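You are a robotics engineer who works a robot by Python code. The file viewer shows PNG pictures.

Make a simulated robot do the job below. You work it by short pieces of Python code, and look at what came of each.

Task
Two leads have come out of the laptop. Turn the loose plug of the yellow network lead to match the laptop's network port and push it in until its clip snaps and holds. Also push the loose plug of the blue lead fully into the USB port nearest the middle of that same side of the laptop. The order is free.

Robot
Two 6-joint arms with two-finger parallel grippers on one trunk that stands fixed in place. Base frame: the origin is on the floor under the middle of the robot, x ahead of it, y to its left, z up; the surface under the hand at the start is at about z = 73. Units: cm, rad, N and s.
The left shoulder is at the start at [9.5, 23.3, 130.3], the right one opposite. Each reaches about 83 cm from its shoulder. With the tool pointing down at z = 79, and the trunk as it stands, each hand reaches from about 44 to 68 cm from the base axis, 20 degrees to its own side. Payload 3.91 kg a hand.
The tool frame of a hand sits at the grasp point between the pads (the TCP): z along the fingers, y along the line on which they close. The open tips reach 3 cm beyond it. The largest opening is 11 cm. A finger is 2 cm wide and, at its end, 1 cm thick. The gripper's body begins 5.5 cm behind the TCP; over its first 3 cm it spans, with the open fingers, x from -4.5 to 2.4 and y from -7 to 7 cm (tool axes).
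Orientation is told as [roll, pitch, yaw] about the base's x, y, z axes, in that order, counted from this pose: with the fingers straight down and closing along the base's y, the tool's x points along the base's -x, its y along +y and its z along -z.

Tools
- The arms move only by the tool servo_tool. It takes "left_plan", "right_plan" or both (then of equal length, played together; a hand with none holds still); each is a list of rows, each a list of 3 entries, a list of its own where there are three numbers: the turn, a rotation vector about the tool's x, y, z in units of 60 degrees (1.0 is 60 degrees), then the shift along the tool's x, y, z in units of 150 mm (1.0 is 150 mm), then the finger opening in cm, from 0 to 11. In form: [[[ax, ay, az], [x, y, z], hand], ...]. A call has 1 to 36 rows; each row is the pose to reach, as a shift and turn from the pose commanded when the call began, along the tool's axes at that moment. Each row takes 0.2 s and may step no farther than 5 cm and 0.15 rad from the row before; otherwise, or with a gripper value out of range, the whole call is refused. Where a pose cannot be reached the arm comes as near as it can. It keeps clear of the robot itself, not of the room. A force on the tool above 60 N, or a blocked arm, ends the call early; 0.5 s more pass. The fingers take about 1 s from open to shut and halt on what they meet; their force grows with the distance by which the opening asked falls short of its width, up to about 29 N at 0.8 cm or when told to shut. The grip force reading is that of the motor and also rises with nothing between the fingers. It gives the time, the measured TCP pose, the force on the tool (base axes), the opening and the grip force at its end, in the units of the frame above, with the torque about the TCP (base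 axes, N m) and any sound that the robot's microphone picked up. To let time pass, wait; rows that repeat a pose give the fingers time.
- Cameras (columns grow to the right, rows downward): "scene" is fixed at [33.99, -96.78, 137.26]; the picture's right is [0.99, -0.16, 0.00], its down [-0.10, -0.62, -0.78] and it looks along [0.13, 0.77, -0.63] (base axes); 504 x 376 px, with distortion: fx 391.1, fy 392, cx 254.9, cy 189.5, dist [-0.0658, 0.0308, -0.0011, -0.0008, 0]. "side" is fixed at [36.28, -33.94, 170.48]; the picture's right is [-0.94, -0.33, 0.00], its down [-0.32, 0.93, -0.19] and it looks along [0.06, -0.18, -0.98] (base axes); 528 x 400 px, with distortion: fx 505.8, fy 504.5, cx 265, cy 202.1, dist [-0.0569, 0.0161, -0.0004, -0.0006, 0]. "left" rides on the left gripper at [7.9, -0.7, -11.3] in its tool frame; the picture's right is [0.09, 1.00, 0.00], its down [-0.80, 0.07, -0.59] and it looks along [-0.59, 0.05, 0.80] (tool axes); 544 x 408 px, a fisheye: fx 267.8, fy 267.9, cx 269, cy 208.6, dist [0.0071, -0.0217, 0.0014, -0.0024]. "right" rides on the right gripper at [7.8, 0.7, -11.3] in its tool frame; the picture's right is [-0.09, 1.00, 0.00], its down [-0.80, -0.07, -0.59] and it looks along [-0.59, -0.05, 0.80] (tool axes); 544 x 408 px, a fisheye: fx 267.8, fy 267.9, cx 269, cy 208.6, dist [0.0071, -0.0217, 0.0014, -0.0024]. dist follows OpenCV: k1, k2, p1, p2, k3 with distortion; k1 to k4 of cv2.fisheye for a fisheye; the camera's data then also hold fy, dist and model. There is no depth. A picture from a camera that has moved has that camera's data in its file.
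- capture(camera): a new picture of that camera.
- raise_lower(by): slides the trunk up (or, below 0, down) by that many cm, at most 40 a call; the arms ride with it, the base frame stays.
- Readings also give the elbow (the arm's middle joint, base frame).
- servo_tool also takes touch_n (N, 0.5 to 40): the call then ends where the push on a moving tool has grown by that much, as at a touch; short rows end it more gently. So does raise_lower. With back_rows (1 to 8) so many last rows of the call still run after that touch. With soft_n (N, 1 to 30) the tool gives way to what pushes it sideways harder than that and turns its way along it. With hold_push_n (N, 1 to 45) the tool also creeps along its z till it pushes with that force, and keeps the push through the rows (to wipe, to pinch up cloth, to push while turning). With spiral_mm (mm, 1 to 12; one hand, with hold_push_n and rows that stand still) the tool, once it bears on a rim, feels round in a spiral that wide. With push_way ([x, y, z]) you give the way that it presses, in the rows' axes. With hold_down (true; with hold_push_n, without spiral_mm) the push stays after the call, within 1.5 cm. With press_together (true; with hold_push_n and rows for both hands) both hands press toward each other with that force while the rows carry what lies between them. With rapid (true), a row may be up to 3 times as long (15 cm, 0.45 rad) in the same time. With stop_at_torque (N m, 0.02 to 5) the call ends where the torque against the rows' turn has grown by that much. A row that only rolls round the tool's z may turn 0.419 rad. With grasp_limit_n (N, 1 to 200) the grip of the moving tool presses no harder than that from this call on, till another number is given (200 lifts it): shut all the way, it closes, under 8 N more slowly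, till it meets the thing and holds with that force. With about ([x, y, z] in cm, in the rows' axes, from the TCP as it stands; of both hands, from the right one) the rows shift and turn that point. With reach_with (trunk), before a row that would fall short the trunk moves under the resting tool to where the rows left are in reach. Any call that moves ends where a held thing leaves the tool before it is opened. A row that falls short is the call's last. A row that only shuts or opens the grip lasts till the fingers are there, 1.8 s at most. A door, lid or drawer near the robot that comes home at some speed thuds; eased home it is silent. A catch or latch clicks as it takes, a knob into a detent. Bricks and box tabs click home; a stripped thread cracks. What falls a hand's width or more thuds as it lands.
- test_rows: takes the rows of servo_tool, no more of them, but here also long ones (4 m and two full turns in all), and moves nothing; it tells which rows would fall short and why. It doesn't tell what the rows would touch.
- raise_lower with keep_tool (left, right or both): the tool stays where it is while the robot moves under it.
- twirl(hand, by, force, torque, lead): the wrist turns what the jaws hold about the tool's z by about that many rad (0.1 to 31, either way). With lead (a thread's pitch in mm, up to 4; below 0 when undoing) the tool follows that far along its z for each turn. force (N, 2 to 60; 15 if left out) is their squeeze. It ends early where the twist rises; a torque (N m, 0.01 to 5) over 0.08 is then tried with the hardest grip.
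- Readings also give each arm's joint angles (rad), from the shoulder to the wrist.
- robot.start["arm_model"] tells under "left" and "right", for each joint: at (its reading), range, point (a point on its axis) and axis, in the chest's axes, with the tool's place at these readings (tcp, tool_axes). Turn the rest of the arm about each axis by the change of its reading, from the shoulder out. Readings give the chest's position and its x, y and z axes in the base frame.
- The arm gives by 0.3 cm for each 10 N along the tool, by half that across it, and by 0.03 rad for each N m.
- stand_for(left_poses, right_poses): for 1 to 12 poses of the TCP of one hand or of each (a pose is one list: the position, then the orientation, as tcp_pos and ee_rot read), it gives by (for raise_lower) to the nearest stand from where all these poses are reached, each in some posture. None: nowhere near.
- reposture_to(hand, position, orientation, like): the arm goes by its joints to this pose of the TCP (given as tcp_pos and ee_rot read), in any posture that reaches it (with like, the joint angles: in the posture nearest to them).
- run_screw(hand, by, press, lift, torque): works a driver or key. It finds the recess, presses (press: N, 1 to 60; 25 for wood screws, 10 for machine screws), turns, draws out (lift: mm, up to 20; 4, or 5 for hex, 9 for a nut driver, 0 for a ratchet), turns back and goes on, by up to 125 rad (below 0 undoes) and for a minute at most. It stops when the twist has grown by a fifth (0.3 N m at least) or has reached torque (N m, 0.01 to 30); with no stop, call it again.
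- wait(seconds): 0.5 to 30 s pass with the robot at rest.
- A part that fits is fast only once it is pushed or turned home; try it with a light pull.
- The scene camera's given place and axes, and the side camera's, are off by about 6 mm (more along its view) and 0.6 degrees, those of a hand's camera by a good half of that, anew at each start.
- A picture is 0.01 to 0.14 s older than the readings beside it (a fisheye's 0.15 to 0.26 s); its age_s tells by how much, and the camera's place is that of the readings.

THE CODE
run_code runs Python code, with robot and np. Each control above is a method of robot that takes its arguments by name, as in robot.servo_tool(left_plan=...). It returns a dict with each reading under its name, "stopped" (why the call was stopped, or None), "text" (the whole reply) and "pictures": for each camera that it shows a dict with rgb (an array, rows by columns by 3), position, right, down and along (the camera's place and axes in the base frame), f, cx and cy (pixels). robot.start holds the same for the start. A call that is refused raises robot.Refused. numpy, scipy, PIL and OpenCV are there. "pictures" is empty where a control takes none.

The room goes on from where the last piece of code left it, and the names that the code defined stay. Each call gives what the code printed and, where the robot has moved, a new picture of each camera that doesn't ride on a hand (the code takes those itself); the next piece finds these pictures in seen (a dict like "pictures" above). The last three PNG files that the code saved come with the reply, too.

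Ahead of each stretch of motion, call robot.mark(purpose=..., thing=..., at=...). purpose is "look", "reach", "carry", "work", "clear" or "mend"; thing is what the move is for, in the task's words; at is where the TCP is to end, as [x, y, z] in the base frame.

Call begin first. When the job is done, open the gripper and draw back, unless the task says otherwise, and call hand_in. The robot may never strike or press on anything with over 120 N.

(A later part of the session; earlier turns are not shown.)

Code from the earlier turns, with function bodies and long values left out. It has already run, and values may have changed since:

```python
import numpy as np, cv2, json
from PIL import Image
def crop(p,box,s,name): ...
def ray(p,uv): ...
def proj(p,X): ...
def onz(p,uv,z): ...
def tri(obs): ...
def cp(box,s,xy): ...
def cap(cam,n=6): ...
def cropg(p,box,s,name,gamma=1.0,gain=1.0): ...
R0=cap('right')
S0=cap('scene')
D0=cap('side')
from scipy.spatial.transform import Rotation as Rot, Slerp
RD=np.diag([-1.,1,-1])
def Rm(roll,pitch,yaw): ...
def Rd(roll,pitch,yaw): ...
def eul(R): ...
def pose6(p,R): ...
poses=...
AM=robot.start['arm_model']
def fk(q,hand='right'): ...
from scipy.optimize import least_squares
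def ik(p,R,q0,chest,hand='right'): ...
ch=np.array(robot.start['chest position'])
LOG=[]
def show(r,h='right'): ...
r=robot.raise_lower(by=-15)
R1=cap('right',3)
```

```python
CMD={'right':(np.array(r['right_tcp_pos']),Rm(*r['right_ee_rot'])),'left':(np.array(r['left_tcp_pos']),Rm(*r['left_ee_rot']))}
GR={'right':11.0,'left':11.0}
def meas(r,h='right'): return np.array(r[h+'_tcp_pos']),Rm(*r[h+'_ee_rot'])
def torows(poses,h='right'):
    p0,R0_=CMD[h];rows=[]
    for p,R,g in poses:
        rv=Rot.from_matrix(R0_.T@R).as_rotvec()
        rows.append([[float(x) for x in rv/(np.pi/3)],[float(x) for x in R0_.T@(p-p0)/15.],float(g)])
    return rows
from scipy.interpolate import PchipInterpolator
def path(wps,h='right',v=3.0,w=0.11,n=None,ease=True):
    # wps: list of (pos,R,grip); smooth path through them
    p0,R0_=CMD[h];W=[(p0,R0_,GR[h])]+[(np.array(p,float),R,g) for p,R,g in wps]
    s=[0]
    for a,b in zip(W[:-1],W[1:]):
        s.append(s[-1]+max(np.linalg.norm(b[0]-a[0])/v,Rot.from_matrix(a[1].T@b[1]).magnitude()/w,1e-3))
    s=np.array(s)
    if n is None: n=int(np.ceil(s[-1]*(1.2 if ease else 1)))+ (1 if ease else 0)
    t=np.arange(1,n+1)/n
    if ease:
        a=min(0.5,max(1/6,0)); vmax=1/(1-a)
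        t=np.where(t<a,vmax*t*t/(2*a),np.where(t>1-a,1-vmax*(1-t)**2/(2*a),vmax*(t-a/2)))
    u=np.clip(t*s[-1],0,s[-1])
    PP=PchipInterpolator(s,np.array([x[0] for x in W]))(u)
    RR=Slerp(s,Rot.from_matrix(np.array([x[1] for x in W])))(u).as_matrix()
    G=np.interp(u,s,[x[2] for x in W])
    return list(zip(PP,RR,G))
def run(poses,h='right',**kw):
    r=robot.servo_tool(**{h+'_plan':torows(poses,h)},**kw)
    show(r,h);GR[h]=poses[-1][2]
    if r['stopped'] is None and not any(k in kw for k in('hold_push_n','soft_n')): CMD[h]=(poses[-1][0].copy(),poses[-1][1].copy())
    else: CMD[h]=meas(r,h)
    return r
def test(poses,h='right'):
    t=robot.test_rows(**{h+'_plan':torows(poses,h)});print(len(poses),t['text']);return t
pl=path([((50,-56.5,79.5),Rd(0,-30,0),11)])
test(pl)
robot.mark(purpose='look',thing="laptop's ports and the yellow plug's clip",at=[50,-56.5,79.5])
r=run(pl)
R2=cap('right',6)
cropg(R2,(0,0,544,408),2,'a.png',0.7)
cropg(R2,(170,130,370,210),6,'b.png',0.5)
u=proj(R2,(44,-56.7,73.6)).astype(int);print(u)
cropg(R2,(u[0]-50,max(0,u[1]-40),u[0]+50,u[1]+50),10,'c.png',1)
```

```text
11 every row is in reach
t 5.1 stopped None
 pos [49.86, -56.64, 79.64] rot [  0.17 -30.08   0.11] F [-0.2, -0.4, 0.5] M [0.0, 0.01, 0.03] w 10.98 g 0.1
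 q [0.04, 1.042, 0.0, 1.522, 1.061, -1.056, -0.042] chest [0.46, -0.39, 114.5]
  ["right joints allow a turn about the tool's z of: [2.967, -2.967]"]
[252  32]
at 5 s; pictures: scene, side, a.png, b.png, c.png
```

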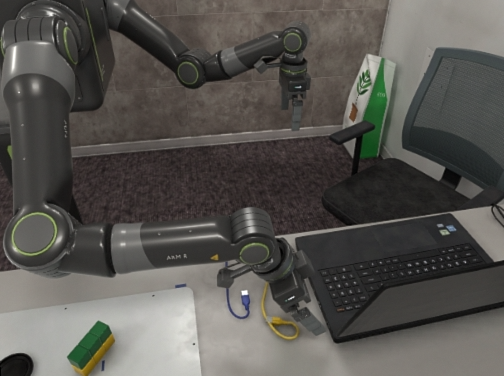

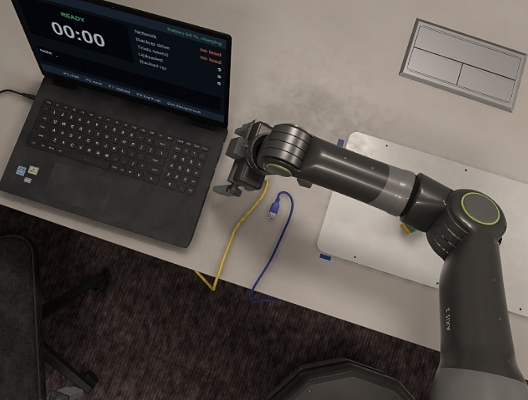

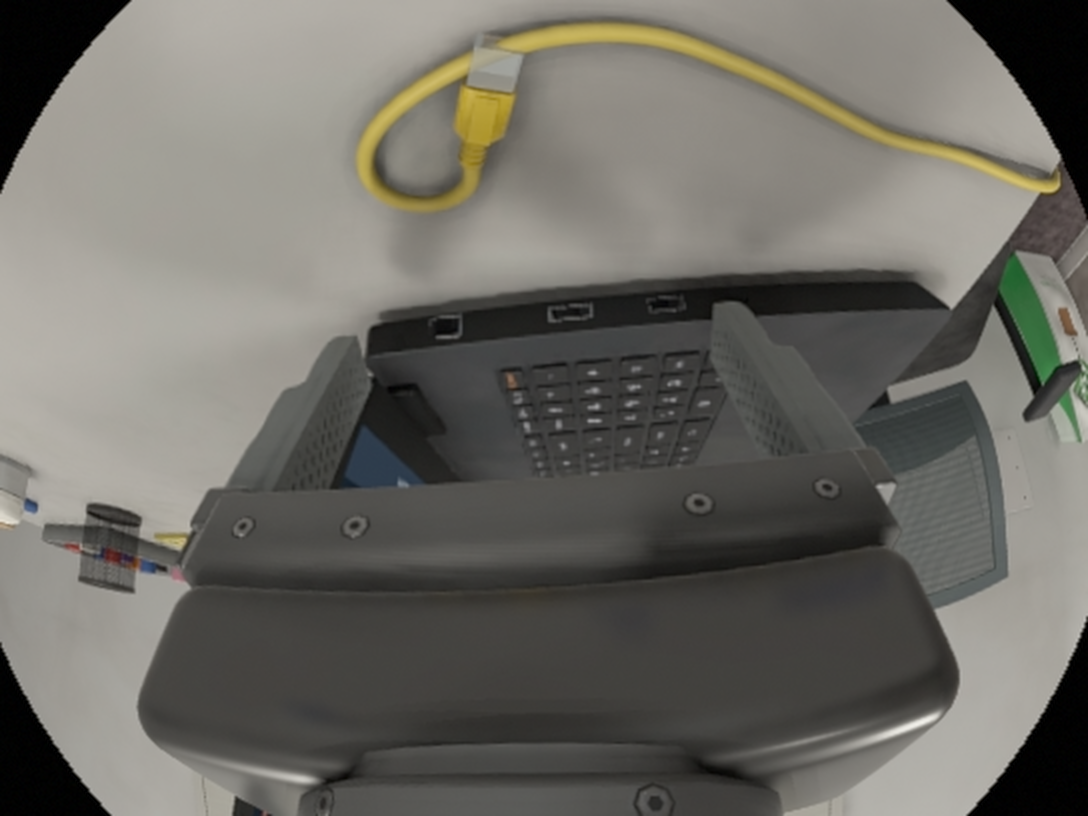

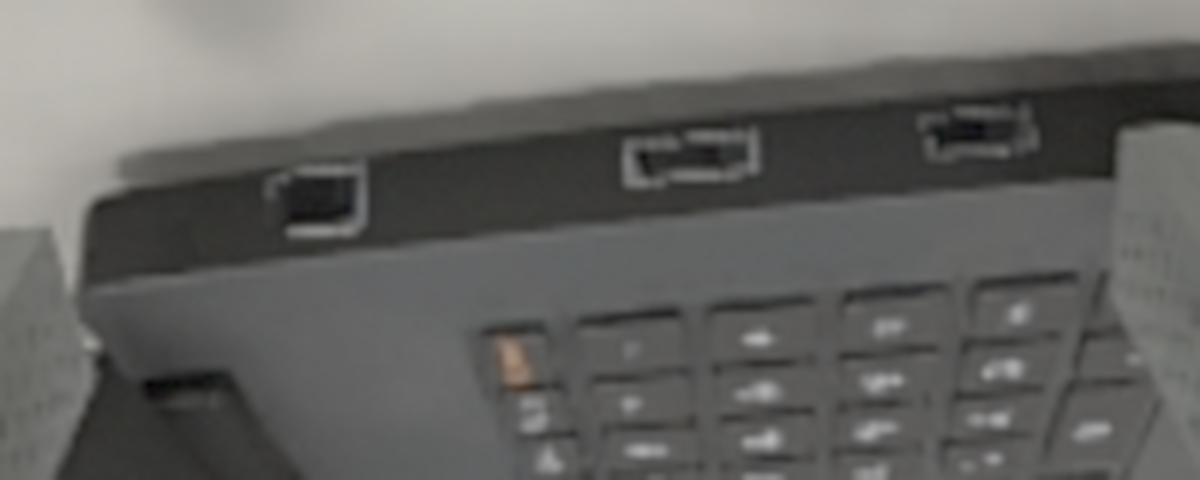

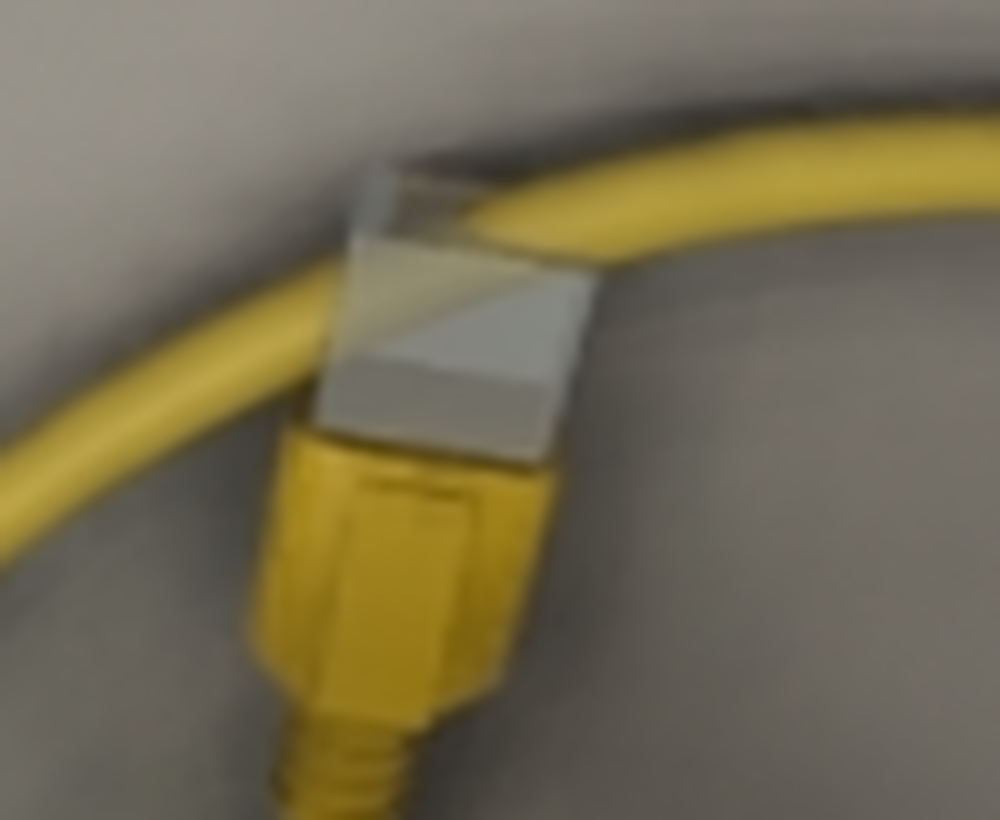

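```python
R2=cap('right',16)
def rect(p,O,U,V,ur,vr,res,gamma=0.6,gain=1,interp=cv2.INTER_LANCZOS4):
    us=np.arange(ur[0],ur[1],res);vs=np.arange(vr[1],vr[0],-res)
    X=np.array(O)+us[None,:,None]*np.array(U)+vs[:,None,None]*np.array(V)
    uv=proj(p,X.reshape(-1,3)).reshape(len(vs),len(us),2).astype(np.float32)
    im=cv2.remap(p.get('f32',p['rgb'].astype(np.float32)),uv[...,0],uv[...,1],interp)
    return (np.clip(im*gain/255,0,1)**gamma*255).astype(np.uint8)
b=(170,130)
for n,a0,a2 in [('rj',(165,700),(322,202)),('hdmi',(347,680),(692,156)),('usb',(475,670),(980,132))]:
    print(n,tri([(R0,cp((170,125),7,a0)),(R2,cp(b,6,a2))]))
cropg(R2,(205,148,243,178),28,'a.png',0.55,1.5)
cropg(R2,(265,138,365,168),12,'b.png',0.55,1.5)
cropg(R2,(220,10,275,95),12,'c.png',0.9,1.4)
```

```text
rj (array([ 53.688, -60.403,  74.835]), [array([ 2., -1.]), array([-4.9,  3.2])])
hdmi (array([ 53.748, -55.596,  74.48 ]), [array([ 0.6, -0.7]), array([-1.6,  1.7])])
usb (array([ 53.584, -52.068,  74.544]), [array([ 0.6, -0.9]), array([-1.6,  2.3])])
at 5 s; pictures: a.png, b.png, c.png
```

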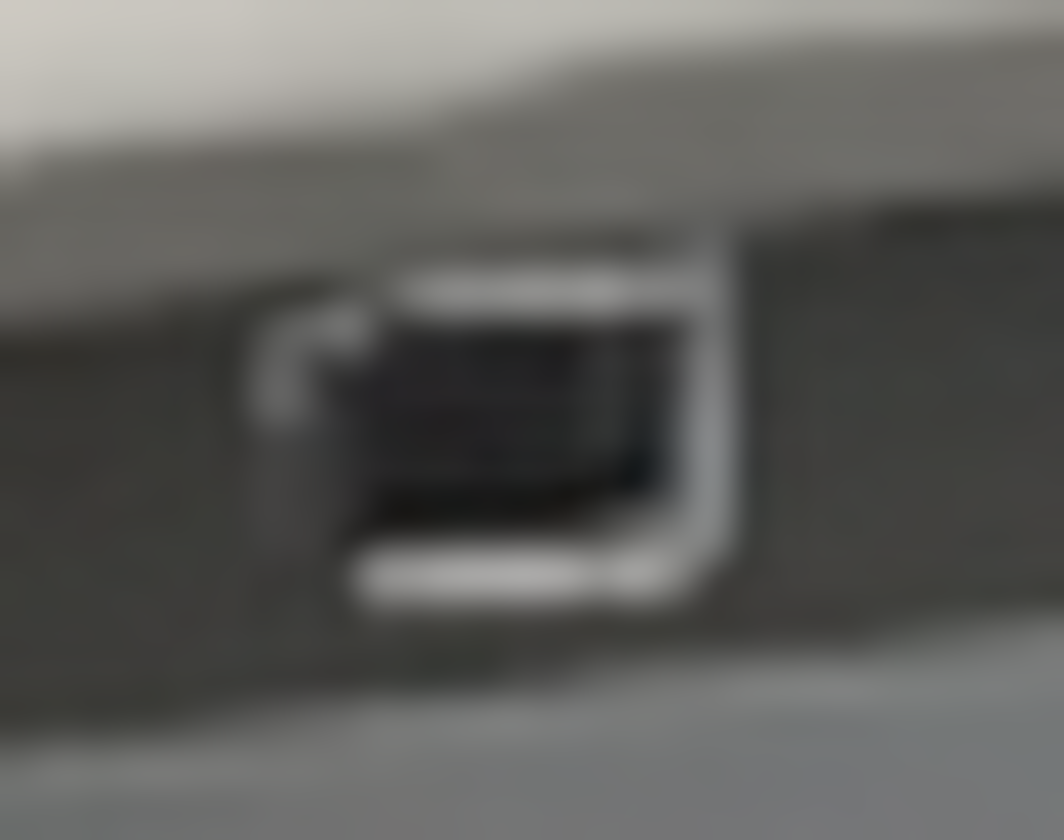

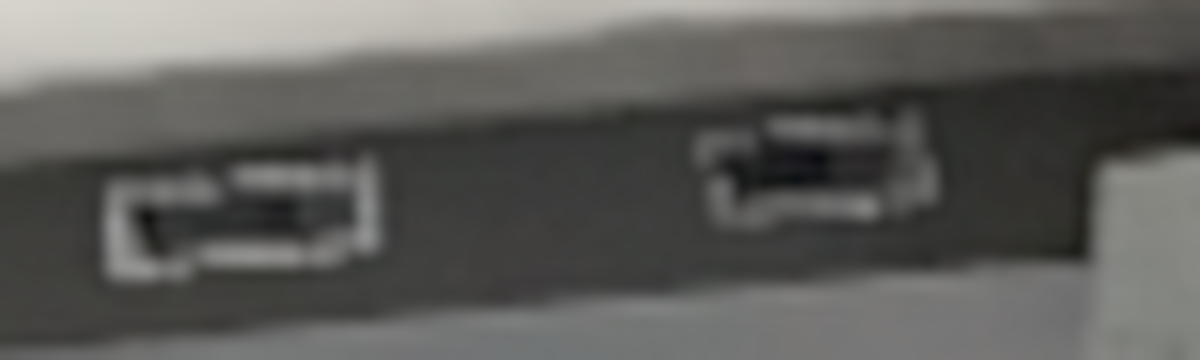

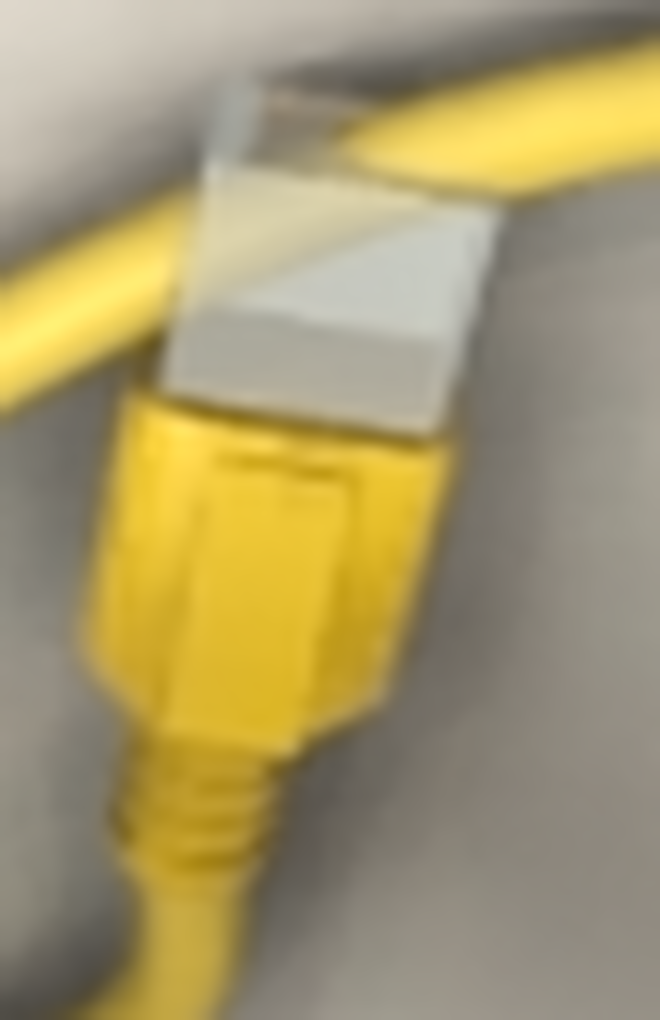

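```python
POSE={'R0':meas(robot.start),'R1':meas(LOG[0]),'R2':meas(LOG[1])}
for n,p in (('R0',R0),('R1',R1),('R2',R2)):
    t,R=POSE[n];print(n,R.T@(p['position']-t),R.T@p['right'],R.T@p['along'])
t,R=POSE['R2']
for x in (1,-1):
    for y in (-5.49,5.49,-6.49,6.49): print(x,y,proj(R2,t+R@np.array([x,y,3.])))
def grid(p,box,s,name,gamma=.7,gain=1,pts=(),step=5,lines=()):
    im=p.get('f32',p['rgb'].astype(np.float32));x0,y0,x1,y1=box
    c=cv2.resize(im[y0:y1,x0:x1],None,fx=s,fy=s,interpolation=cv2.INTER_CUBIC)
    c=(np.clip(c*gain/255,0,1)**gamma*255).astype(np.uint8).copy()
    f=lambda u,v:(int(round((u-x0+.5)*s-.5)),int(round((v-y0+.5)*s-.5)))
    for u in range(x0,x1):
        if u%step==0: cv2.line(c,(f(u,0)[0],0),(f(u,0)[0],8),(255,0,0),1);cv2.putText(c,str(u),(f(u,0)[0]-12,20),0,.4,(255,0,0),1)
    for v in range(y0,y1):
        if v%step==0: cv2.line(c,(0,f(0,v)[1]),(8,f(0,v)[1]),(255,0,0),1);cv2.putText(c,str(v),(10,f(0,v)[1]+4),0,.4,(255,0,0),1)
    for q in pts: cv2.circle(c,f(*q),3,(0,255,0),-1)
    for L in lines: cv2.polylines(c,[np.array([f(*q) for q in L])],False,(255,0,255),1,cv2.LINE_AA)
    if name: Image.fromarray(c).save(name)
    return c
pts=[proj(R2,t+R@np.array([x,y,3.])) for x in(1,-1) for y in(-5.49,5.49,-6.49,6.49)]
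a=grid(R1,(150,155,200,205),12,None,pts=pts);b_=grid(R1,(340,140,390,190),12,None,pts=pts)
Image.fromarray(np.hstack([a,b_])).save('a.png')
Image.fromarray(rect(R2,(53.9,0,0),(0,-1,0),(0,0,1),(37,66),(71,78),0.022,0.55,1.3)).save('b.png')
Image.fromarray(rect(R0,(53.9,0,0),(0,-1,0),(0,0,1),(37,66),(71,78),0.022,0.55,1.3)).save('c.png')
```

```text
R0 [  7.762   0.539 -11.414] [-0.09   0.996  0.001] [-0.593 -0.055  0.804]
R1 [  7.652   0.589 -11.214] [-0.089  0.996 -0.002] [-0.591 -0.051  0.805]
R2 [  7.773   0.739 -11.295] [-0.087  0.996  0.001] [-0.594 -0.053  0.803]
1 -5.49 [178.711 165.383]
1 5.49 [357.941 151.357]
1 -6.49 [164.385 167.189]
1 6.49 [373.289 150.891]
-1 -5.49 [186.453 192.179]
-1 5.49 [355.424 179.806]
-1 -6.49 [172.73  193.458]
-1 6.49 [369.973 179.033]
at 5 s; pictures: a.png, b.png, c.png
```

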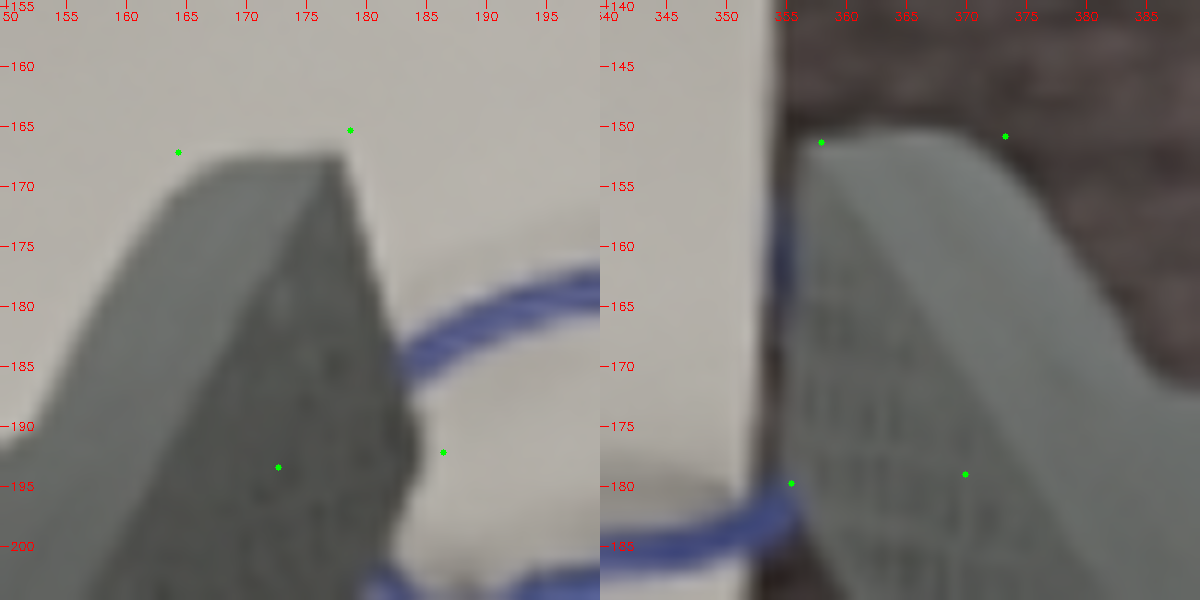

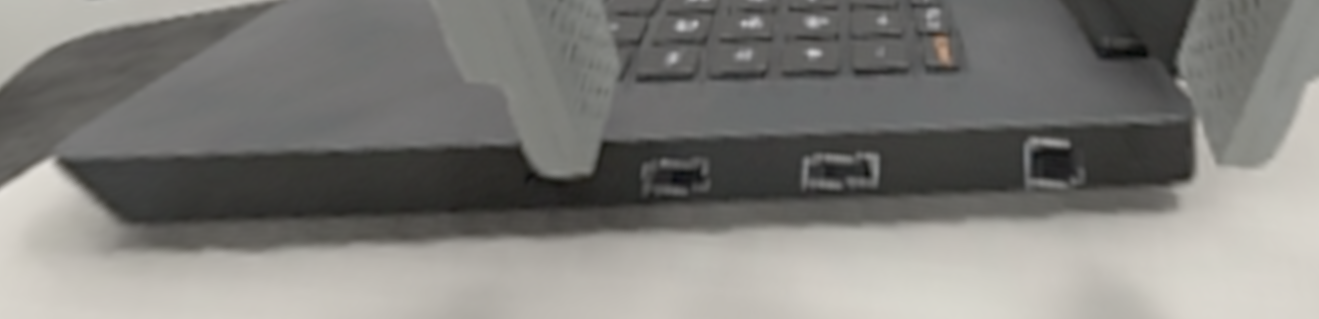

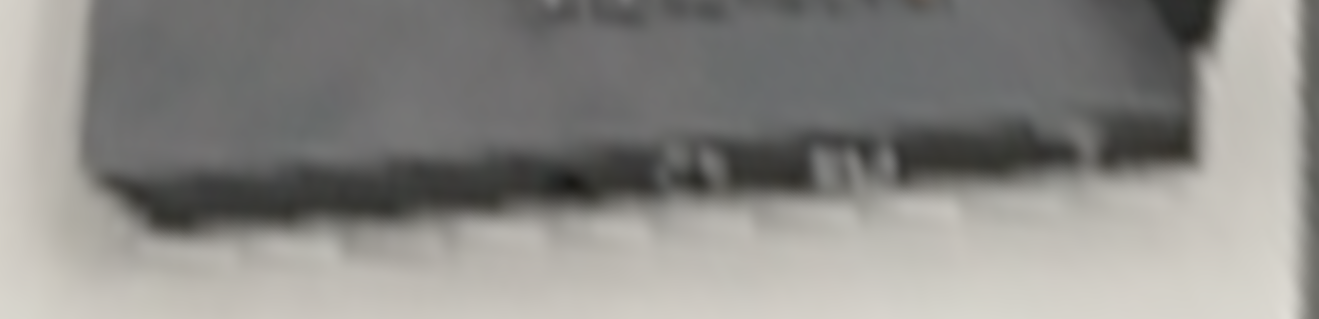

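```python
CO=np.array([7.8,0.7,-11.3])
def camR(p): return np.stack([p['right'],p['down'],p['along']],1)
for n,p in (('R0',R0),('R1',R1),('R2',R2)):
    t,R=POSE[n];print(n,t,p['position']-R@CO)
for rr in (robot.start,LOG[0],LOG[1]):
    pp,RR,_=fk(np.array(rr['right_joint angles']));A_=np.array(rr['chest axes']).T
    print(A_@pp+rr['chest position'],np.degrees(eul(A_@RR)))
t,R=POSE['R2']
def intool(p,t,R,uv,axis,val):
    o=R.T@(p['position']-t);d=R.T@ray(p,uv);return o+d*(val-o[axis])/d[axis]
for uv in [(70,352),(479,340),(92,297),(445,274),(104,245),(434,225),(90,283)]:
    print(uv,intool(R2,t,R,uv,0,2.4),intool(R2,t,R,uv,0,2.0))
grid(D0,(190,10,250,170),6,'a.png',0.6,step=10)
grid(S0,(315,270,400,350),10,'b.png',0.6,step=10)
grid(R2,(170,155,290,250),9,'c.png',0.5,1.3,step=10)
```

```text
R0 [ 31.15 -44.13 101.54] [ 31.188 -44.291 101.654]
R1 [ 31.07 -44.12  86.67] [ 31.218 -44.231  86.584]
R2 [ 49.86 -56.64  79.64] [ 49.886 -56.601  79.65 ]
[ 30.853 -43.91  101.798] [-0.042 -0.121 -0.033]
[ 30.714 -43.808  86.819] [-0.035 -0.03   0.007]
[ 49.588 -56.36   79.939] [ -0.083 -30.305   0.287]
(70, 352) [ 2.4   -4.916 -9.673] [ 2.    -5.337 -9.552]
(479, 340) [ 2.4    5.151 -9.704] [ 2.     5.479 -9.586]
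(92, 297) [ 2.4   -4.929 -7.765] [ 2.    -5.351 -7.502]
(445, 274) [ 2.4    5.024 -7.541] [ 2.     5.343 -7.261]
(104, 245) [ 2.4   -5.592 -5.513] [ 2.    -6.063 -5.083]
(434, 225) [ 2.4    5.635 -5.55 ] [ 2.     5.999 -5.122]
(90, 283) [ 2.4   -5.292 -7.248] [ 2.    -5.741 -6.947]
at 5 s; pictures: a.png, b.png, c.png
```

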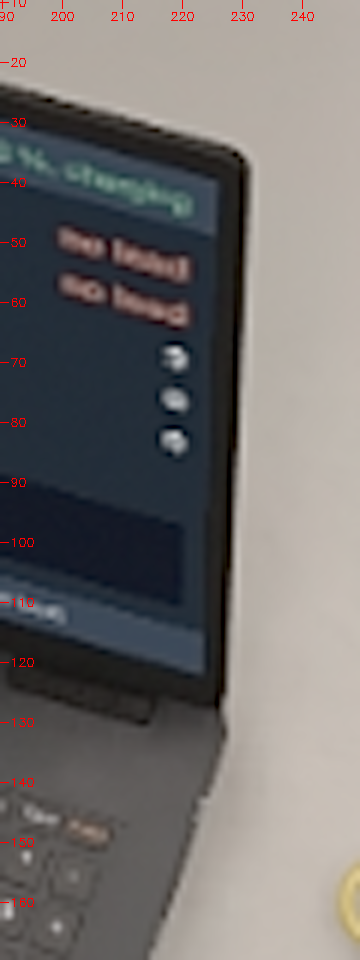

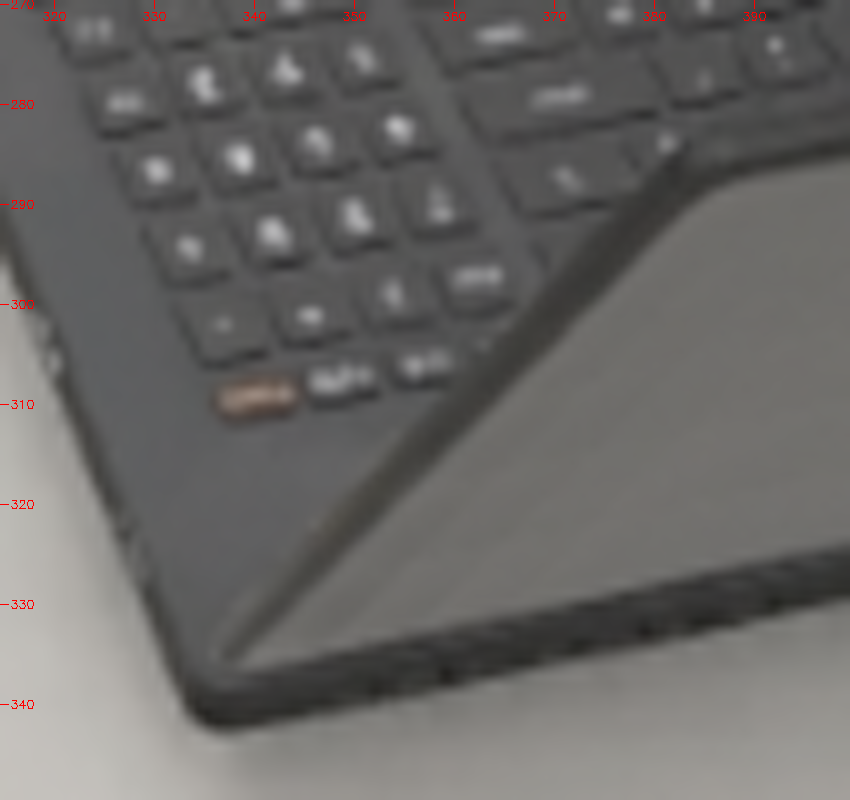

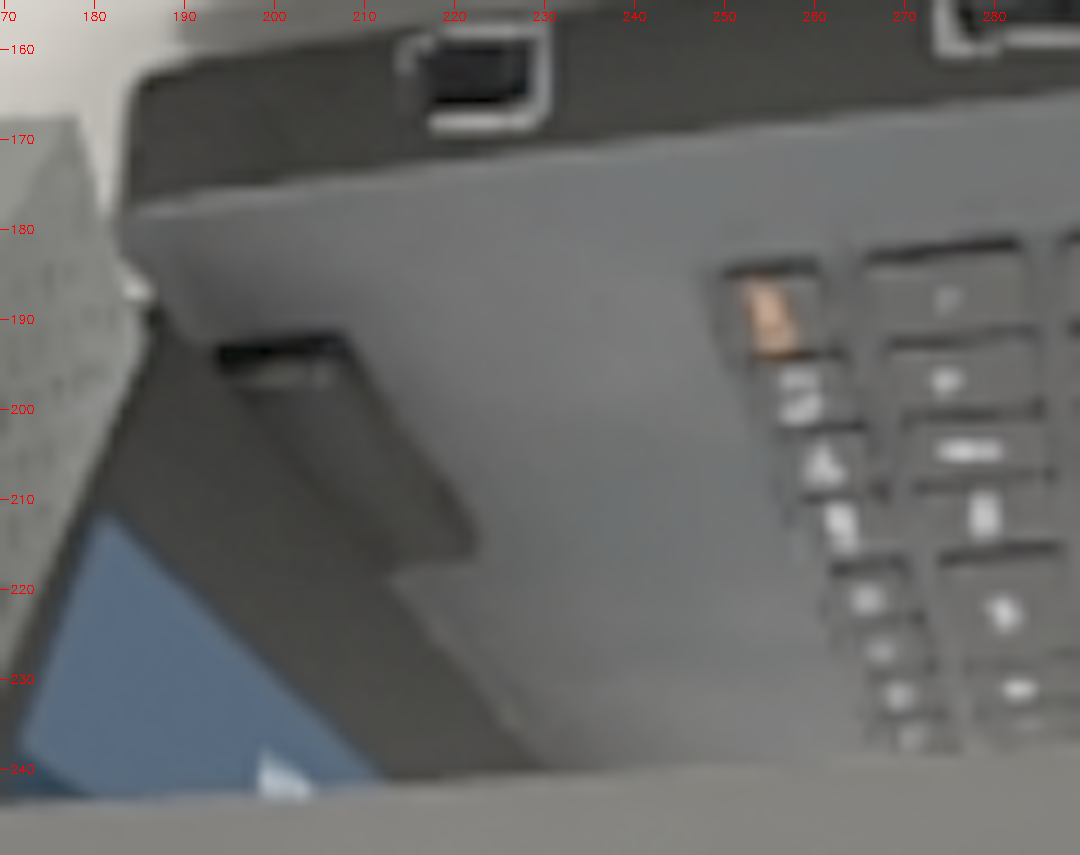

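```python
def cen(p,uv,rad,score):
    im=p.get('f32',p['rgb'].astype(np.float32));u,v=np.round(uv).astype(int)
    for it in range(2):
        w=score(im[v-rad:v+rad+1,u-rad:u+rad+1]);bg=np.median(w);w=np.clip(w-bg-0.3*(w.max()-bg),0,None)
        yy,xx=np.mgrid[-rad:rad+1,-rad:rad+1];c=np.array([u+(w*xx).sum()/w.sum(),v+(w*yy).sum()/w.sum()]);u,v=np.round(c).astype(int)
    return c
dark=lambda a:-a.mean(2); bright=lambda a:a.mean(2); blue=lambda a:a[...,2]-a[...,0]
V={'R0':R0,'R1':R1,'R2':R2,'S0':S0,'D0':D0}
OBS={}
def addf(name,seed,z,views,rad,score):
    X=onz(V[seed[0]],seed[1],z);OBS[name]={}
    for v_ in views:
        u=proj(V[v_],X);c=cen(V[v_],u,rad,score);OBS[name][v_]=c;print(name,v_,u,c)
addf('tape1',('R1',(246.5,88)),72.8,['R0','R1','S0'],13,blue)
addf('tape2',('R1',(74.5,160.5)),72.8,['R0','R1','D0'],10,blue)
addf('dot1',('R1',(218.5,36)),73,['R0','R1','S0'],5,dark)
addf('dot2',('R1',(124.5,130)),73,['R0','R1','S0','D0'],5,dark)
addf('dot3',('R1',(38,102.5)),73,['R0','R1','D0'],5,dark)
OBS['orange']={'R2':(255.2,189.8),'S0':(340.2,309.2),'D0':(204.2,148.3),'R0':(209.3,237.7)}
OBS['minus']={'R2':(274.7,187.7),'S0':(337,302),'D0':(201.8,155.8)}
OBS['star']={'R2':(274.7,196.8),'S0':(345.7,301.2),'D0':(193.2,152.8)}
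grid(R2,(280,160,380,240),10,'a.png',0.5,1.3,step=10)
grid(R0,(190,205,320,245),9,'b.png',0.5,1.3,step=10)
a=grid(D0,(170,140,220,200),10,None,0.6,step=10);b_=grid(S0,(305,255,365,315),10,None,0.6,step=10)
Image.fromarray(np.hstack([a,b_])).save('c.png')
```

```text
tape1 R0 [255.642  69.331] [253.758  70.198]
tape1 R1 [246.508  87.98 ] [246.334  87.683]
tape1 S0 [184.157 286.468] [180.064 285.492]
tape2 R0 [126.247 119.447] [124.049 120.342]
tape2 R1 [ 74.534 160.482] [ 74.096 160.302]
tape2 D0 [340.395 142.104] [339.618 144.07 ]
dot1 R0 [238.38   36.269] [236.571  36.81 ]
dot1 R1 [218.518  35.984] [218.508  35.888]
dot1 S0 [157.352 296.909] [152.934 295.122]
dot2 R0 [170.536  96.123] [170.244 100.048]
dot2 R1 [124.533 129.98 ] [124.325 129.691]
dot2 S0 [198.123 345.347] [195.748 343.615]
dot2 D0 [337.672 186.714] [337.858 186.083]
dot3 R0 [99.422 75.224] [97.087 76.129]
dot3 R1 [ 38.039 102.477] [ 37.662 102.274]
dot3 D0 [386.924 142.698] [386.246 145.143]
at 5 s; pictures: a.png, b.png, c.png
```

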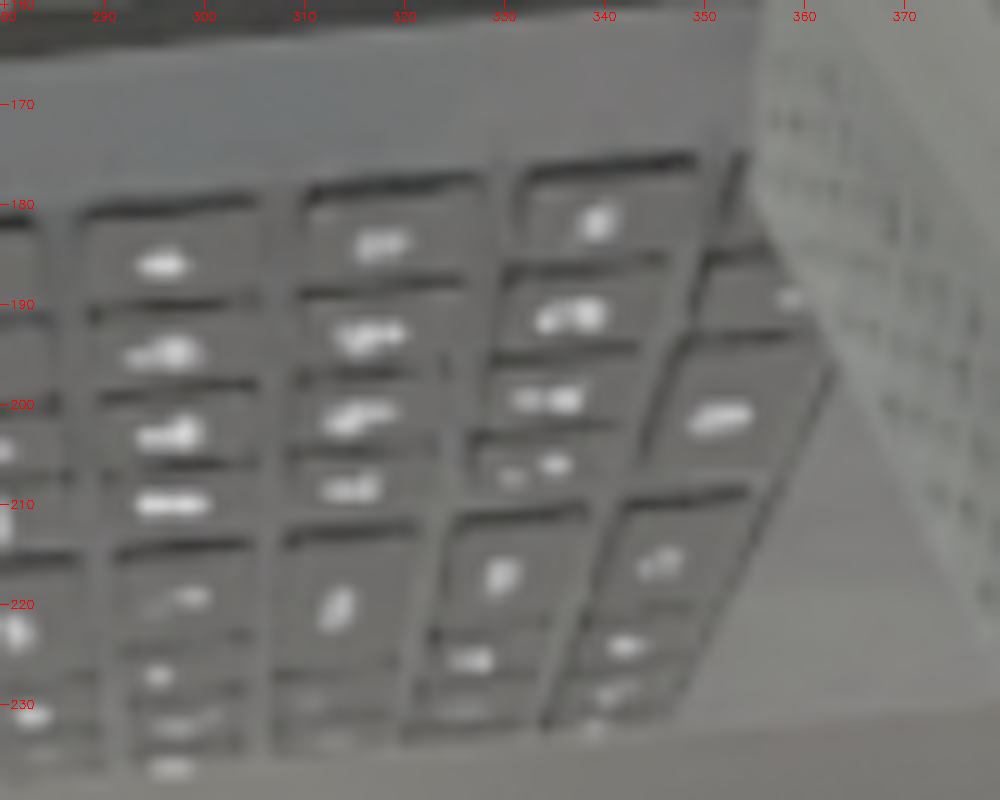

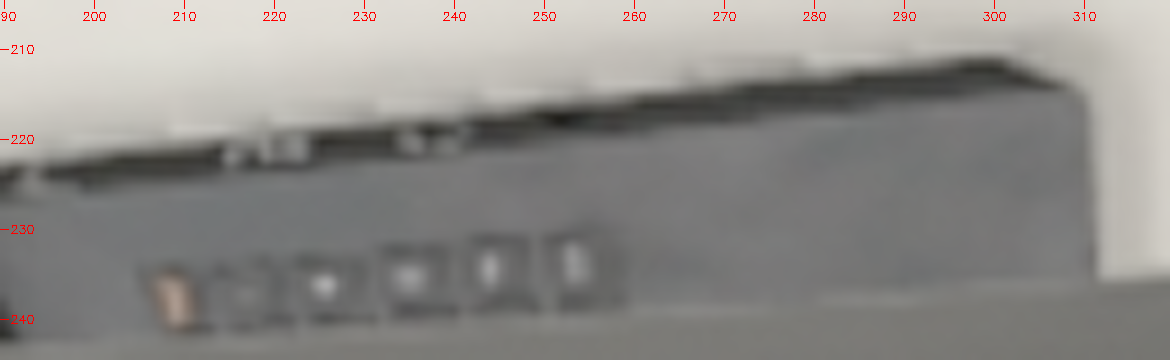

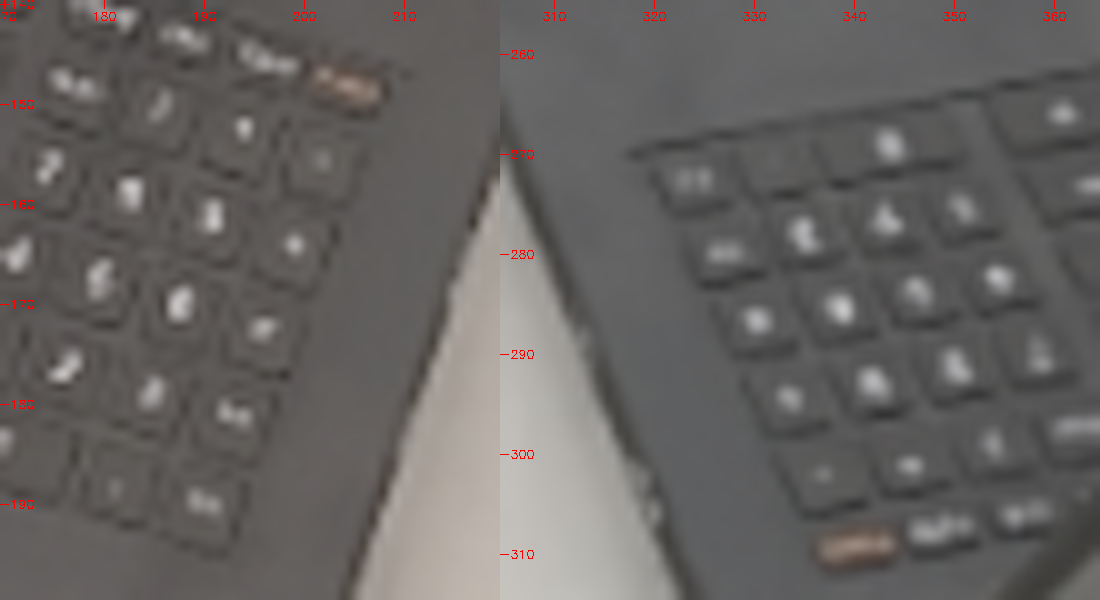

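```python
OBS['dot2'].pop('R0');OBS['dot2']['R0']=(168.7,96.8)
OBS['orange']['R0']=(208.8,237.6);OBS['star']['D0']=(193.9,152.3);OBS['minus']['D0']=(201.8,155.5)
OBS['plus']={'R2':(295.8,186),'S0':(333.5,294.4),'D0':(199,164),'R0':(225.5,236.2)}
OBS['eq']={'R2':(317.7,184),'S0':(330.2,286.6),'D0':(195.9,172.4),'R0':(235,235.2)}
OBS['ent']={'R2':(339.3,181.8),'S0':(327,279.8),'D0':(193,181),'R0':(244,234.4)}
OBS['nine']={'R2':(296.3,194.8),'S0':(342,293),'D0':(190.8,161.3)}
OBS['zero']={'R2':(351.6,201.3),'S0':(343.6,269),'D0':(169,183.6)}
# finger tip corners in the tool frame
FING=[((1,-5.49,3),(177.8,167.3)),((-1,-5.49,3),(184.7,192.3)),((1,5.49,3),(356.3,151.7)),((-1,5.49,3),(355,179))]
RC0=np.stack([POSE['R2'][1].T@R2['right'],POSE['R2'][1].T@R2['down'],POSE['R2'][1].T@R2['along']],1)
RC0=Rot.from_matrix(np.mean([POSE[n][1].T@camR(V[n]) for n in('R0','R1','R2')],0)).as_matrix()
def toolpose(n):
    t,R=POSE[n];p=V[n];Rc=Rot.from_matrix(camR(p)).as_matrix()@RC0.T
    Ra=Rot.from_matrix(np.array([R,Rc])).mean().as_matrix()
    return (t+p['position']-Rc@CO)/2,Ra
def mk(p,pos,Rc):
    q=dict(p);q['position']=pos;q['right'],q['down'],q['along']=Rc.T;return q
def handcam(p,t,R,dc): return mk(p,t+R@(CO+dc[:3]),R@Rot.from_rotvec(dc[3:]).as_matrix()@RC0)
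def bundle(verbose=True,extra=None):
    global C,X3,DC,TP
    vs=list(V);fs=list(OBS);TP0={n:toolpose(n) for n in vs if n[0]=='R'}
    x0=np.r_[np.zeros(6+6*len(vs)),np.concatenate([tri([(V[v],OBS[f][v]) for v in OBS[f]])[0] for f in fs])]
    def unpack(x):
        dc=x[:6];C={};TP={}
        for i,n in enumerate(vs):
            d=x[6+6*i:12+6*i];dR=Rot.from_rotvec(d[3:]).as_matrix()
            if n[0]=='R': t,R=TP0[n];TP[n]=(t+d[:3],dR@R);C[n]=handcam(V[n],*TP[n],dc)
            else: C[n]=mk(V[n],V[n]['position']+d[:3],dR@Rot.from_matrix(camR(V[n])).as_matrix())
        return dc,C,dict(zip(fs,x[6+6*len(vs):].reshape(-1,3))),TP
    def f(x):
        dc,C,X,_=unpack(x);res=[dc[:3]/.22,dc[3:]/.004]
        for i,n in enumerate(vs):
            d=x[6+6*i:12+6*i]
            res+= [d[:3]/.05,d[3:]/.0015] if n[0]=='R' else [d[:3]/.6,d[3:]/.008]
        for n in vs:
            ff=[k for k in fs if n in OBS[k]]
            if ff: res.append(((proj(C[n],[X[k] for k in ff]).reshape(-1,2)-np.array([OBS[k][n] for k in ff]))/.5).ravel())
        hc=handcam(R2,np.zeros(3),np.eye(3),dc)
        res.append(((proj(hc,[a for a,b in FING])-np.array([b for a,b in FING]))/.8).ravel())
        return np.concatenate(res)
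    s=least_squares(f,x0,loss='soft_l1',f_scale=2,x_scale='jac');DC,C,X3,TP=unpack(s.x)
    if verbose:
        print('dc',DC[:3],np.degrees(DC[3:]),'cost',s.cost,len(s.fun))
        for i,n in enumerate(vs): print(n,s.x[6+6*i:9+6*i],np.degrees(s.x[9+6*i:12+6*i]))
        for k in fs: print(k,X3[k],{v:tuple((proj(C[v],X3[k])-OBS[k][v]).round(1).tolist()) for v in OBS[k]})
        print(proj(handcam(R2,np.zeros(3),np.eye(3),DC),[a for a,b in FING])-np.array([b for a,b in FING]))
bundle()
print('lid top front corner',tri([(C['S0'],(384.5,282)),(C['D0'],(231,36))]))
print('display corner',tri([(C['R2'],(181.3,211.3)),(C['D0'],(223.7,122.5))]))
print('lid foot',tri([(C['R2'],(186.3,188.7)),(C['D0'],(226.5,127.5))]))
for n,a2,ad in [('nose TL',(220+205/12,10+160/12),(215+553/10,135+410/10)),('nose TR',(220+503/12,10+207/12),(215+515/10,135+455/10)),('boot L',(220+128/12,10+392/12),(215+508/10,135+378/10)),('boot R',(220+455/12,10+437/12),(215+470/10,135+428/10)),('neck',(220+197/12,10+865/12),(215+375/10,135+322/10))]:
    print(n,tri([(C['R2'],np.array(a2)-.5),(C['D0'],np.array(ad)-.5)]))
```

```text
dc [ 0.     0.052 -0.026] [-0.186 -0.058 -0.094] cost 20.661940565330163 132
R0 [-0.027  0.038 -0.008] [ 0.092  0.002 -0.011]
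R1 [ 0.046 -0.037  0.047] [-0.074 -0.021  0.045]
R2 [-0.015  0.    -0.035] [ 0.     0.015 -0.002]
S0 [-0.06  -0.088  0.073] [-0.051 -0.364 -0.425]
D0 [-0.013 -0.01  -0.247] [-0.132 -0.033 -0.18 ]
tape1 [ 27.867 -45.851  73.013] {'R0': (-0.1, -0.5), 'R1': (0.0, 0.1), 'S0': (0.3, -0.1)}
tape2 [ 32.208 -68.136  73.226] {'R0': (0.4, -0.2), 'R1': (-0.0, 0.2), 'D0': (0.2, -0.3)}
dot1 [ 22.612 -47.694  73.425] {'R0': (-0.1, -0.2), 'R1': (-0.0, -0.1), 'S0': (0.5, -0.1)}
dot2 [ 30.016 -59.317  73.188] {'R1': (-0.1, 0.3), 'S0': (-1.1, 0.5), 'D0': (-0.8, 1.7), 'R0': (-0.3, 0.2)}
dot3 [ 23.376 -70.88   73.607] {'R0': (0.7, -0.3), 'R1': (-0.3, 0.1), 'D0': (-0.0, -0.4)}
orange [ 57.129 -57.957  75.166] {'R2': (0.1, -0.1), 'S0': (-0.1, -0.1), 'D0': (0.2, -0.5), 'R0': (0.1, 0.2)}
minus [ 57.066 -56.333  75.152] {'R2': (-0.0, -0.0), 'S0': (-0.0, -0.0), 'D0': (-0.0, -0.0)}
star [ 58.761 -56.427  75.162] {'R2': (-0.1, -0.1), 'S0': (-0.0, -0.2), 'D0': (-0.1, 0.0)}
plus [ 56.961 -54.579  75.186] {'R2': (0.1, -0.1), 'S0': (0.0, -0.0), 'D0': (0.1, -0.2), 'R0': (0.0, 0.1)}
eq [ 56.912 -52.747  75.168] {'R2': (0.1, -0.0), 'S0': (0.1, 0.2), 'D0': (0.1, 0.1), 'R0': (-0.2, 0.3)}
ent [ 56.834 -50.938  75.134] {'R2': (-0.2, -0.0), 'S0': (0.0, -0.1), 'D0': (0.1, 0.2), 'R0': (0.1, 0.1)}
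nine [ 58.689 -54.511  75.156] {'R2': (-0.1, -0.0), 'S0': (-0.1, -0.1), 'D0': (-0.1, 0.0)}
zero [ 61.052 -48.944  75.133] {'R2': (0.0, 0.1), 'S0': (0.2, 0.1), 'D0': (0.1, 0.2)}
[[-0.081 -1.266]
 [ 0.807  0.449]
 [ 0.188 -0.134]
 [-0.933  0.941]]
lid top front corner (array([ 54.571, -70.235,  99.125]), [array([-2.1,  0.3]), array([-1.3, -1. ])])
display corner (array([ 54.835, -63.353,  77.665]), [array([ 0.4, -0.1]), array([ 0.1, -0.1])])
lid foot (array([ 54.299, -62.976,  76.082]), [array([-0.7,  0.1]), array([-0.2,  0.2])])
nose TL (array([ 43.316, -57.257,  73.524]), [array([ 0.1, -0.1]), array([ 0., -0.])])
nose TR (array([ 43.725, -56.15 ,  73.475]), [array([-0.1,  0.1]), array([0., 0.])])
boot L (array([ 44.383, -57.663,  73.498]), [array([ 1.5, -0.6]), array([ 0.1, -0.4])])
boot R (array([ 44.748, -56.397,  73.601]), [array([ 0.8, -0.4]), array([-0. , -0.2])])
neck (array([ 47.255, -57.886,  73.269]), [array([ 0.4, -0.2]), array([ 0. , -0.1])])
at 5 s; pictures: none, as the robot has not moved
```

```python
import itertools
def cube(back=2.2,h=(1.5,1.5,1.5)):
    c=CO-back*RC0[:,2]
    return np.array([c+RC0@(np.array(s)*h) for s in itertools.product((-1,1),repeat=3)])
EDG=[(i,j) for i in range(8) for j in range(i) if bin(i^j).count('1')==1]
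def overlay(pic,cam,t,R,box,s):
    Q=proj(cam,t+cube()@R.T);return grid(pic,box,s,None,0.7,step=10,lines=[[Q[i],Q[j]] for i,j in EDG])
a=overlay(S0,C['S0'],*TP['R0'],(85,65,145,125),9);b_=overlay(D0,C['D0'],*TP['R0'],(375,230,435,290),9)
Image.fromarray(np.hstack([a,b_])).save('a.png')
def lidclear(t,R):
    cs=cube();pts=np.array([cs[i]*k+cs[j]*(1-k) for i,j in EDG for k in np.linspace(0,1,5)])
    rail=np.array([[x,y,z] for x in(-2.4,0,2.4) for y in(-5.7,5.7) for z in(-5.5,-7.3,-10)])
    out=[]
    for Q in (pts,rail):
        W=t+Q@R.T
        dy=(W[:,1]-(-63.35-0.32*(W[:,2]-77.67)+0.042*(W[:,0]-54.8)))*0.95
        dx=(54.1-0.042*(W[:,1]+63))-W[:,0]
        out.append(np.where((dx>0)&(dy>0),np.hypot(dx,dy),np.maximum(dx,dy)).min())
    return np.round(out,2)
chest=np.array([0.46,-0.39,114.5])+[0.29,-0.26,-0.28]
G=np.array([45.75,-57.42,73.2])
for dz in (0,-5,-8):
  for pit in (-8,-12,-15):
    for yaw in (150,154,158,162):
        R=Rd(0,pit,yaw);t=G-R@np.array([0,0,2.5])
        q,e=ik(t,R,np.array([0.5,0.9,0,1.2,1.0,-1.4,-3]),chest+[0,0,dz]);print(dz,pit,yaw,q[5:],lidclear(t,R))
```

```text
0 -8 150 [-1.751 -2.871] [0.24 7.86]
0 -8 154 [-1.756 -2.938] [0.91 7.4 ]
0 -8 158 [-1.76  -3.005] [1.61 6.94]
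0 -8 162 [-1.764 -3.071] [2.36 6.51]
0 -12 150 [-1.803 -2.919] [-0.54  7.08]
0 -12 154 [-1.809 -2.985] [0.18 6.58]
0 -12 158 [-1.814 -3.05 ] [0.95 6.11]
0 -12 162 [-1.819 -3.115] [1.75 5.66]
0 -15 150 [-1.837 -2.959] [-1.11  6.52]
0 -15 154 [-1.843 -3.023] [-0.35  6.  ]
0 -15 158 [-1.849 -3.087] [0.45 5.5 ]
0 -15 162 [-1.854 -3.151] [1.3  5.04]
-5 -8 150 [-1.845 -2.806] [0.24 7.86]
-5 -8 154 [-1.851 -2.874] [0.91 7.4 ]
-5 -8 158 [-1.856 -2.942] [1.61 6.94]
-5 -8 162 [-1.86 -3.01] [2.36 6.51]
-5 -12 150 [-1.904 -2.854] [-0.54  7.08]
-5 -12 154 [-1.911 -2.921] [0.18 6.58]
-5 -12 158 [-1.917 -2.988] [0.95 6.11]
-5 -12 162 [-1.923 -3.054] [1.75 5.66]
-5 -15 150 [-1.944 -2.891] [-1.11  6.52]
-5 -15 154 [-1.951 -2.958] [-0.35  6.  ]
-5 -15 158 [-1.958 -3.024] [0.45 5.5 ]
-5 -15 162 [-1.964 -3.09 ] [1.3  5.04]
-8 -8 150 [-1.897 -2.772] [0.24 7.86]
-8 -8 154 [-1.903 -2.84 ] [0.91 7.4 ]
-8 -8 158 [-1.908 -2.909] [1.61 6.94]
-8 -8 162 [-1.913 -2.976] [2.36 6.51]
-8 -12 150 [-1.959 -2.819] [-0.54  7.08]
-8 -12 154 [-1.967 -2.887] [0.18 6.58]
-8 -12 158 [-1.974 -2.954] [0.95 6.11]
-8 -12 162 [-1.98  -3.021] [1.75 5.66]
-8 -15 150 [-2.002 -2.856] [-1.11  6.52]
-8 -15 154 [-2.01  -2.923] [-0.35  6.  ]
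-8 -15 158 [-2.018 -2.991] [0.45 5.5 ]
-8 -15 162 [-2.024 -3.057] [1.3  5.04]
at 5 s; pictures: a.png
```

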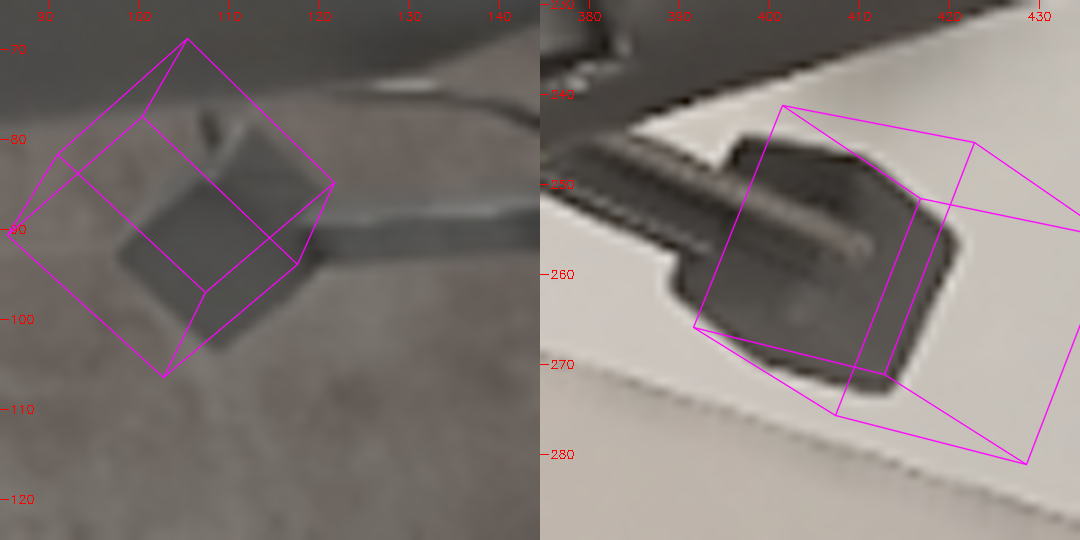

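```python
def cube(back=1.15,h=(1.1,1.1,1.1)):
    c=CO-back*RC0[:,2]
    return np.array([c+RC0@(np.array(s)*h) for s in itertools.product((-1,1),repeat=3)])
a=overlay(S0,C['S0'],*TP['R0'],(85,65,145,125),9);b_=overlay(D0,C['D0'],*TP['R0'],(375,230,435,290),9)
Image.fromarray(np.hstack([a,b_])).save('a.png')
for pit in (-10,-12,-15):
    for yaw in (150,152,154,158):
        R=Rd(0,pit,yaw);t=G-R@np.array([0,0,2.5])
        q,e=ik(t,R,np.array([0.5,0.9,0,1.2,1.0,-1.4,-3]),chest);print(pit,yaw,q[5:],lidclear(t,R))
CMD['right']=(TP['R2'][0].copy(),Rd(0,-30,0))
for yaw in (150,152,154,156):
    R=Rd(0,-12,yaw);t=G-R@np.array([0,0,2.5])
    print(yaw,robot.test_rows(right_plan=torows([(np.array([44,-54,82.]),Rd(0,-12,80),4),(t,R,4)]))['text'])
```

```text
-10 150 [-1.778 -2.895] [0.69 7.47]
-10 152 [-1.781 -2.928] [1.01 7.22]
-10 154 [-1.784 -2.961] [1.33 6.99]
-10 158 [-1.788 -3.027] [2.01 6.52]
-12 150 [-1.803 -2.919] [0.33 7.08]
-12 152 [-1.806 -2.952] [0.66 6.83]
-12 154 [-1.809 -2.985] [0.99 6.58]
-12 158 [-1.814 -3.05 ] [1.7  6.11]
-15 150 [-1.837 -2.959] [-0.21  6.52]
-15 152 [-1.84  -2.991] [0.14 6.26]
-15 154 [-1.843 -3.023] [0.5 6. ]
-15 158 [-1.849 -3.087] [1.24 5.5 ]
150 every row is in reach
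152 every row is in reach
154 every row is in reach
156 every row is in reach
at 5 s; pictures: scene, side, a.png
```

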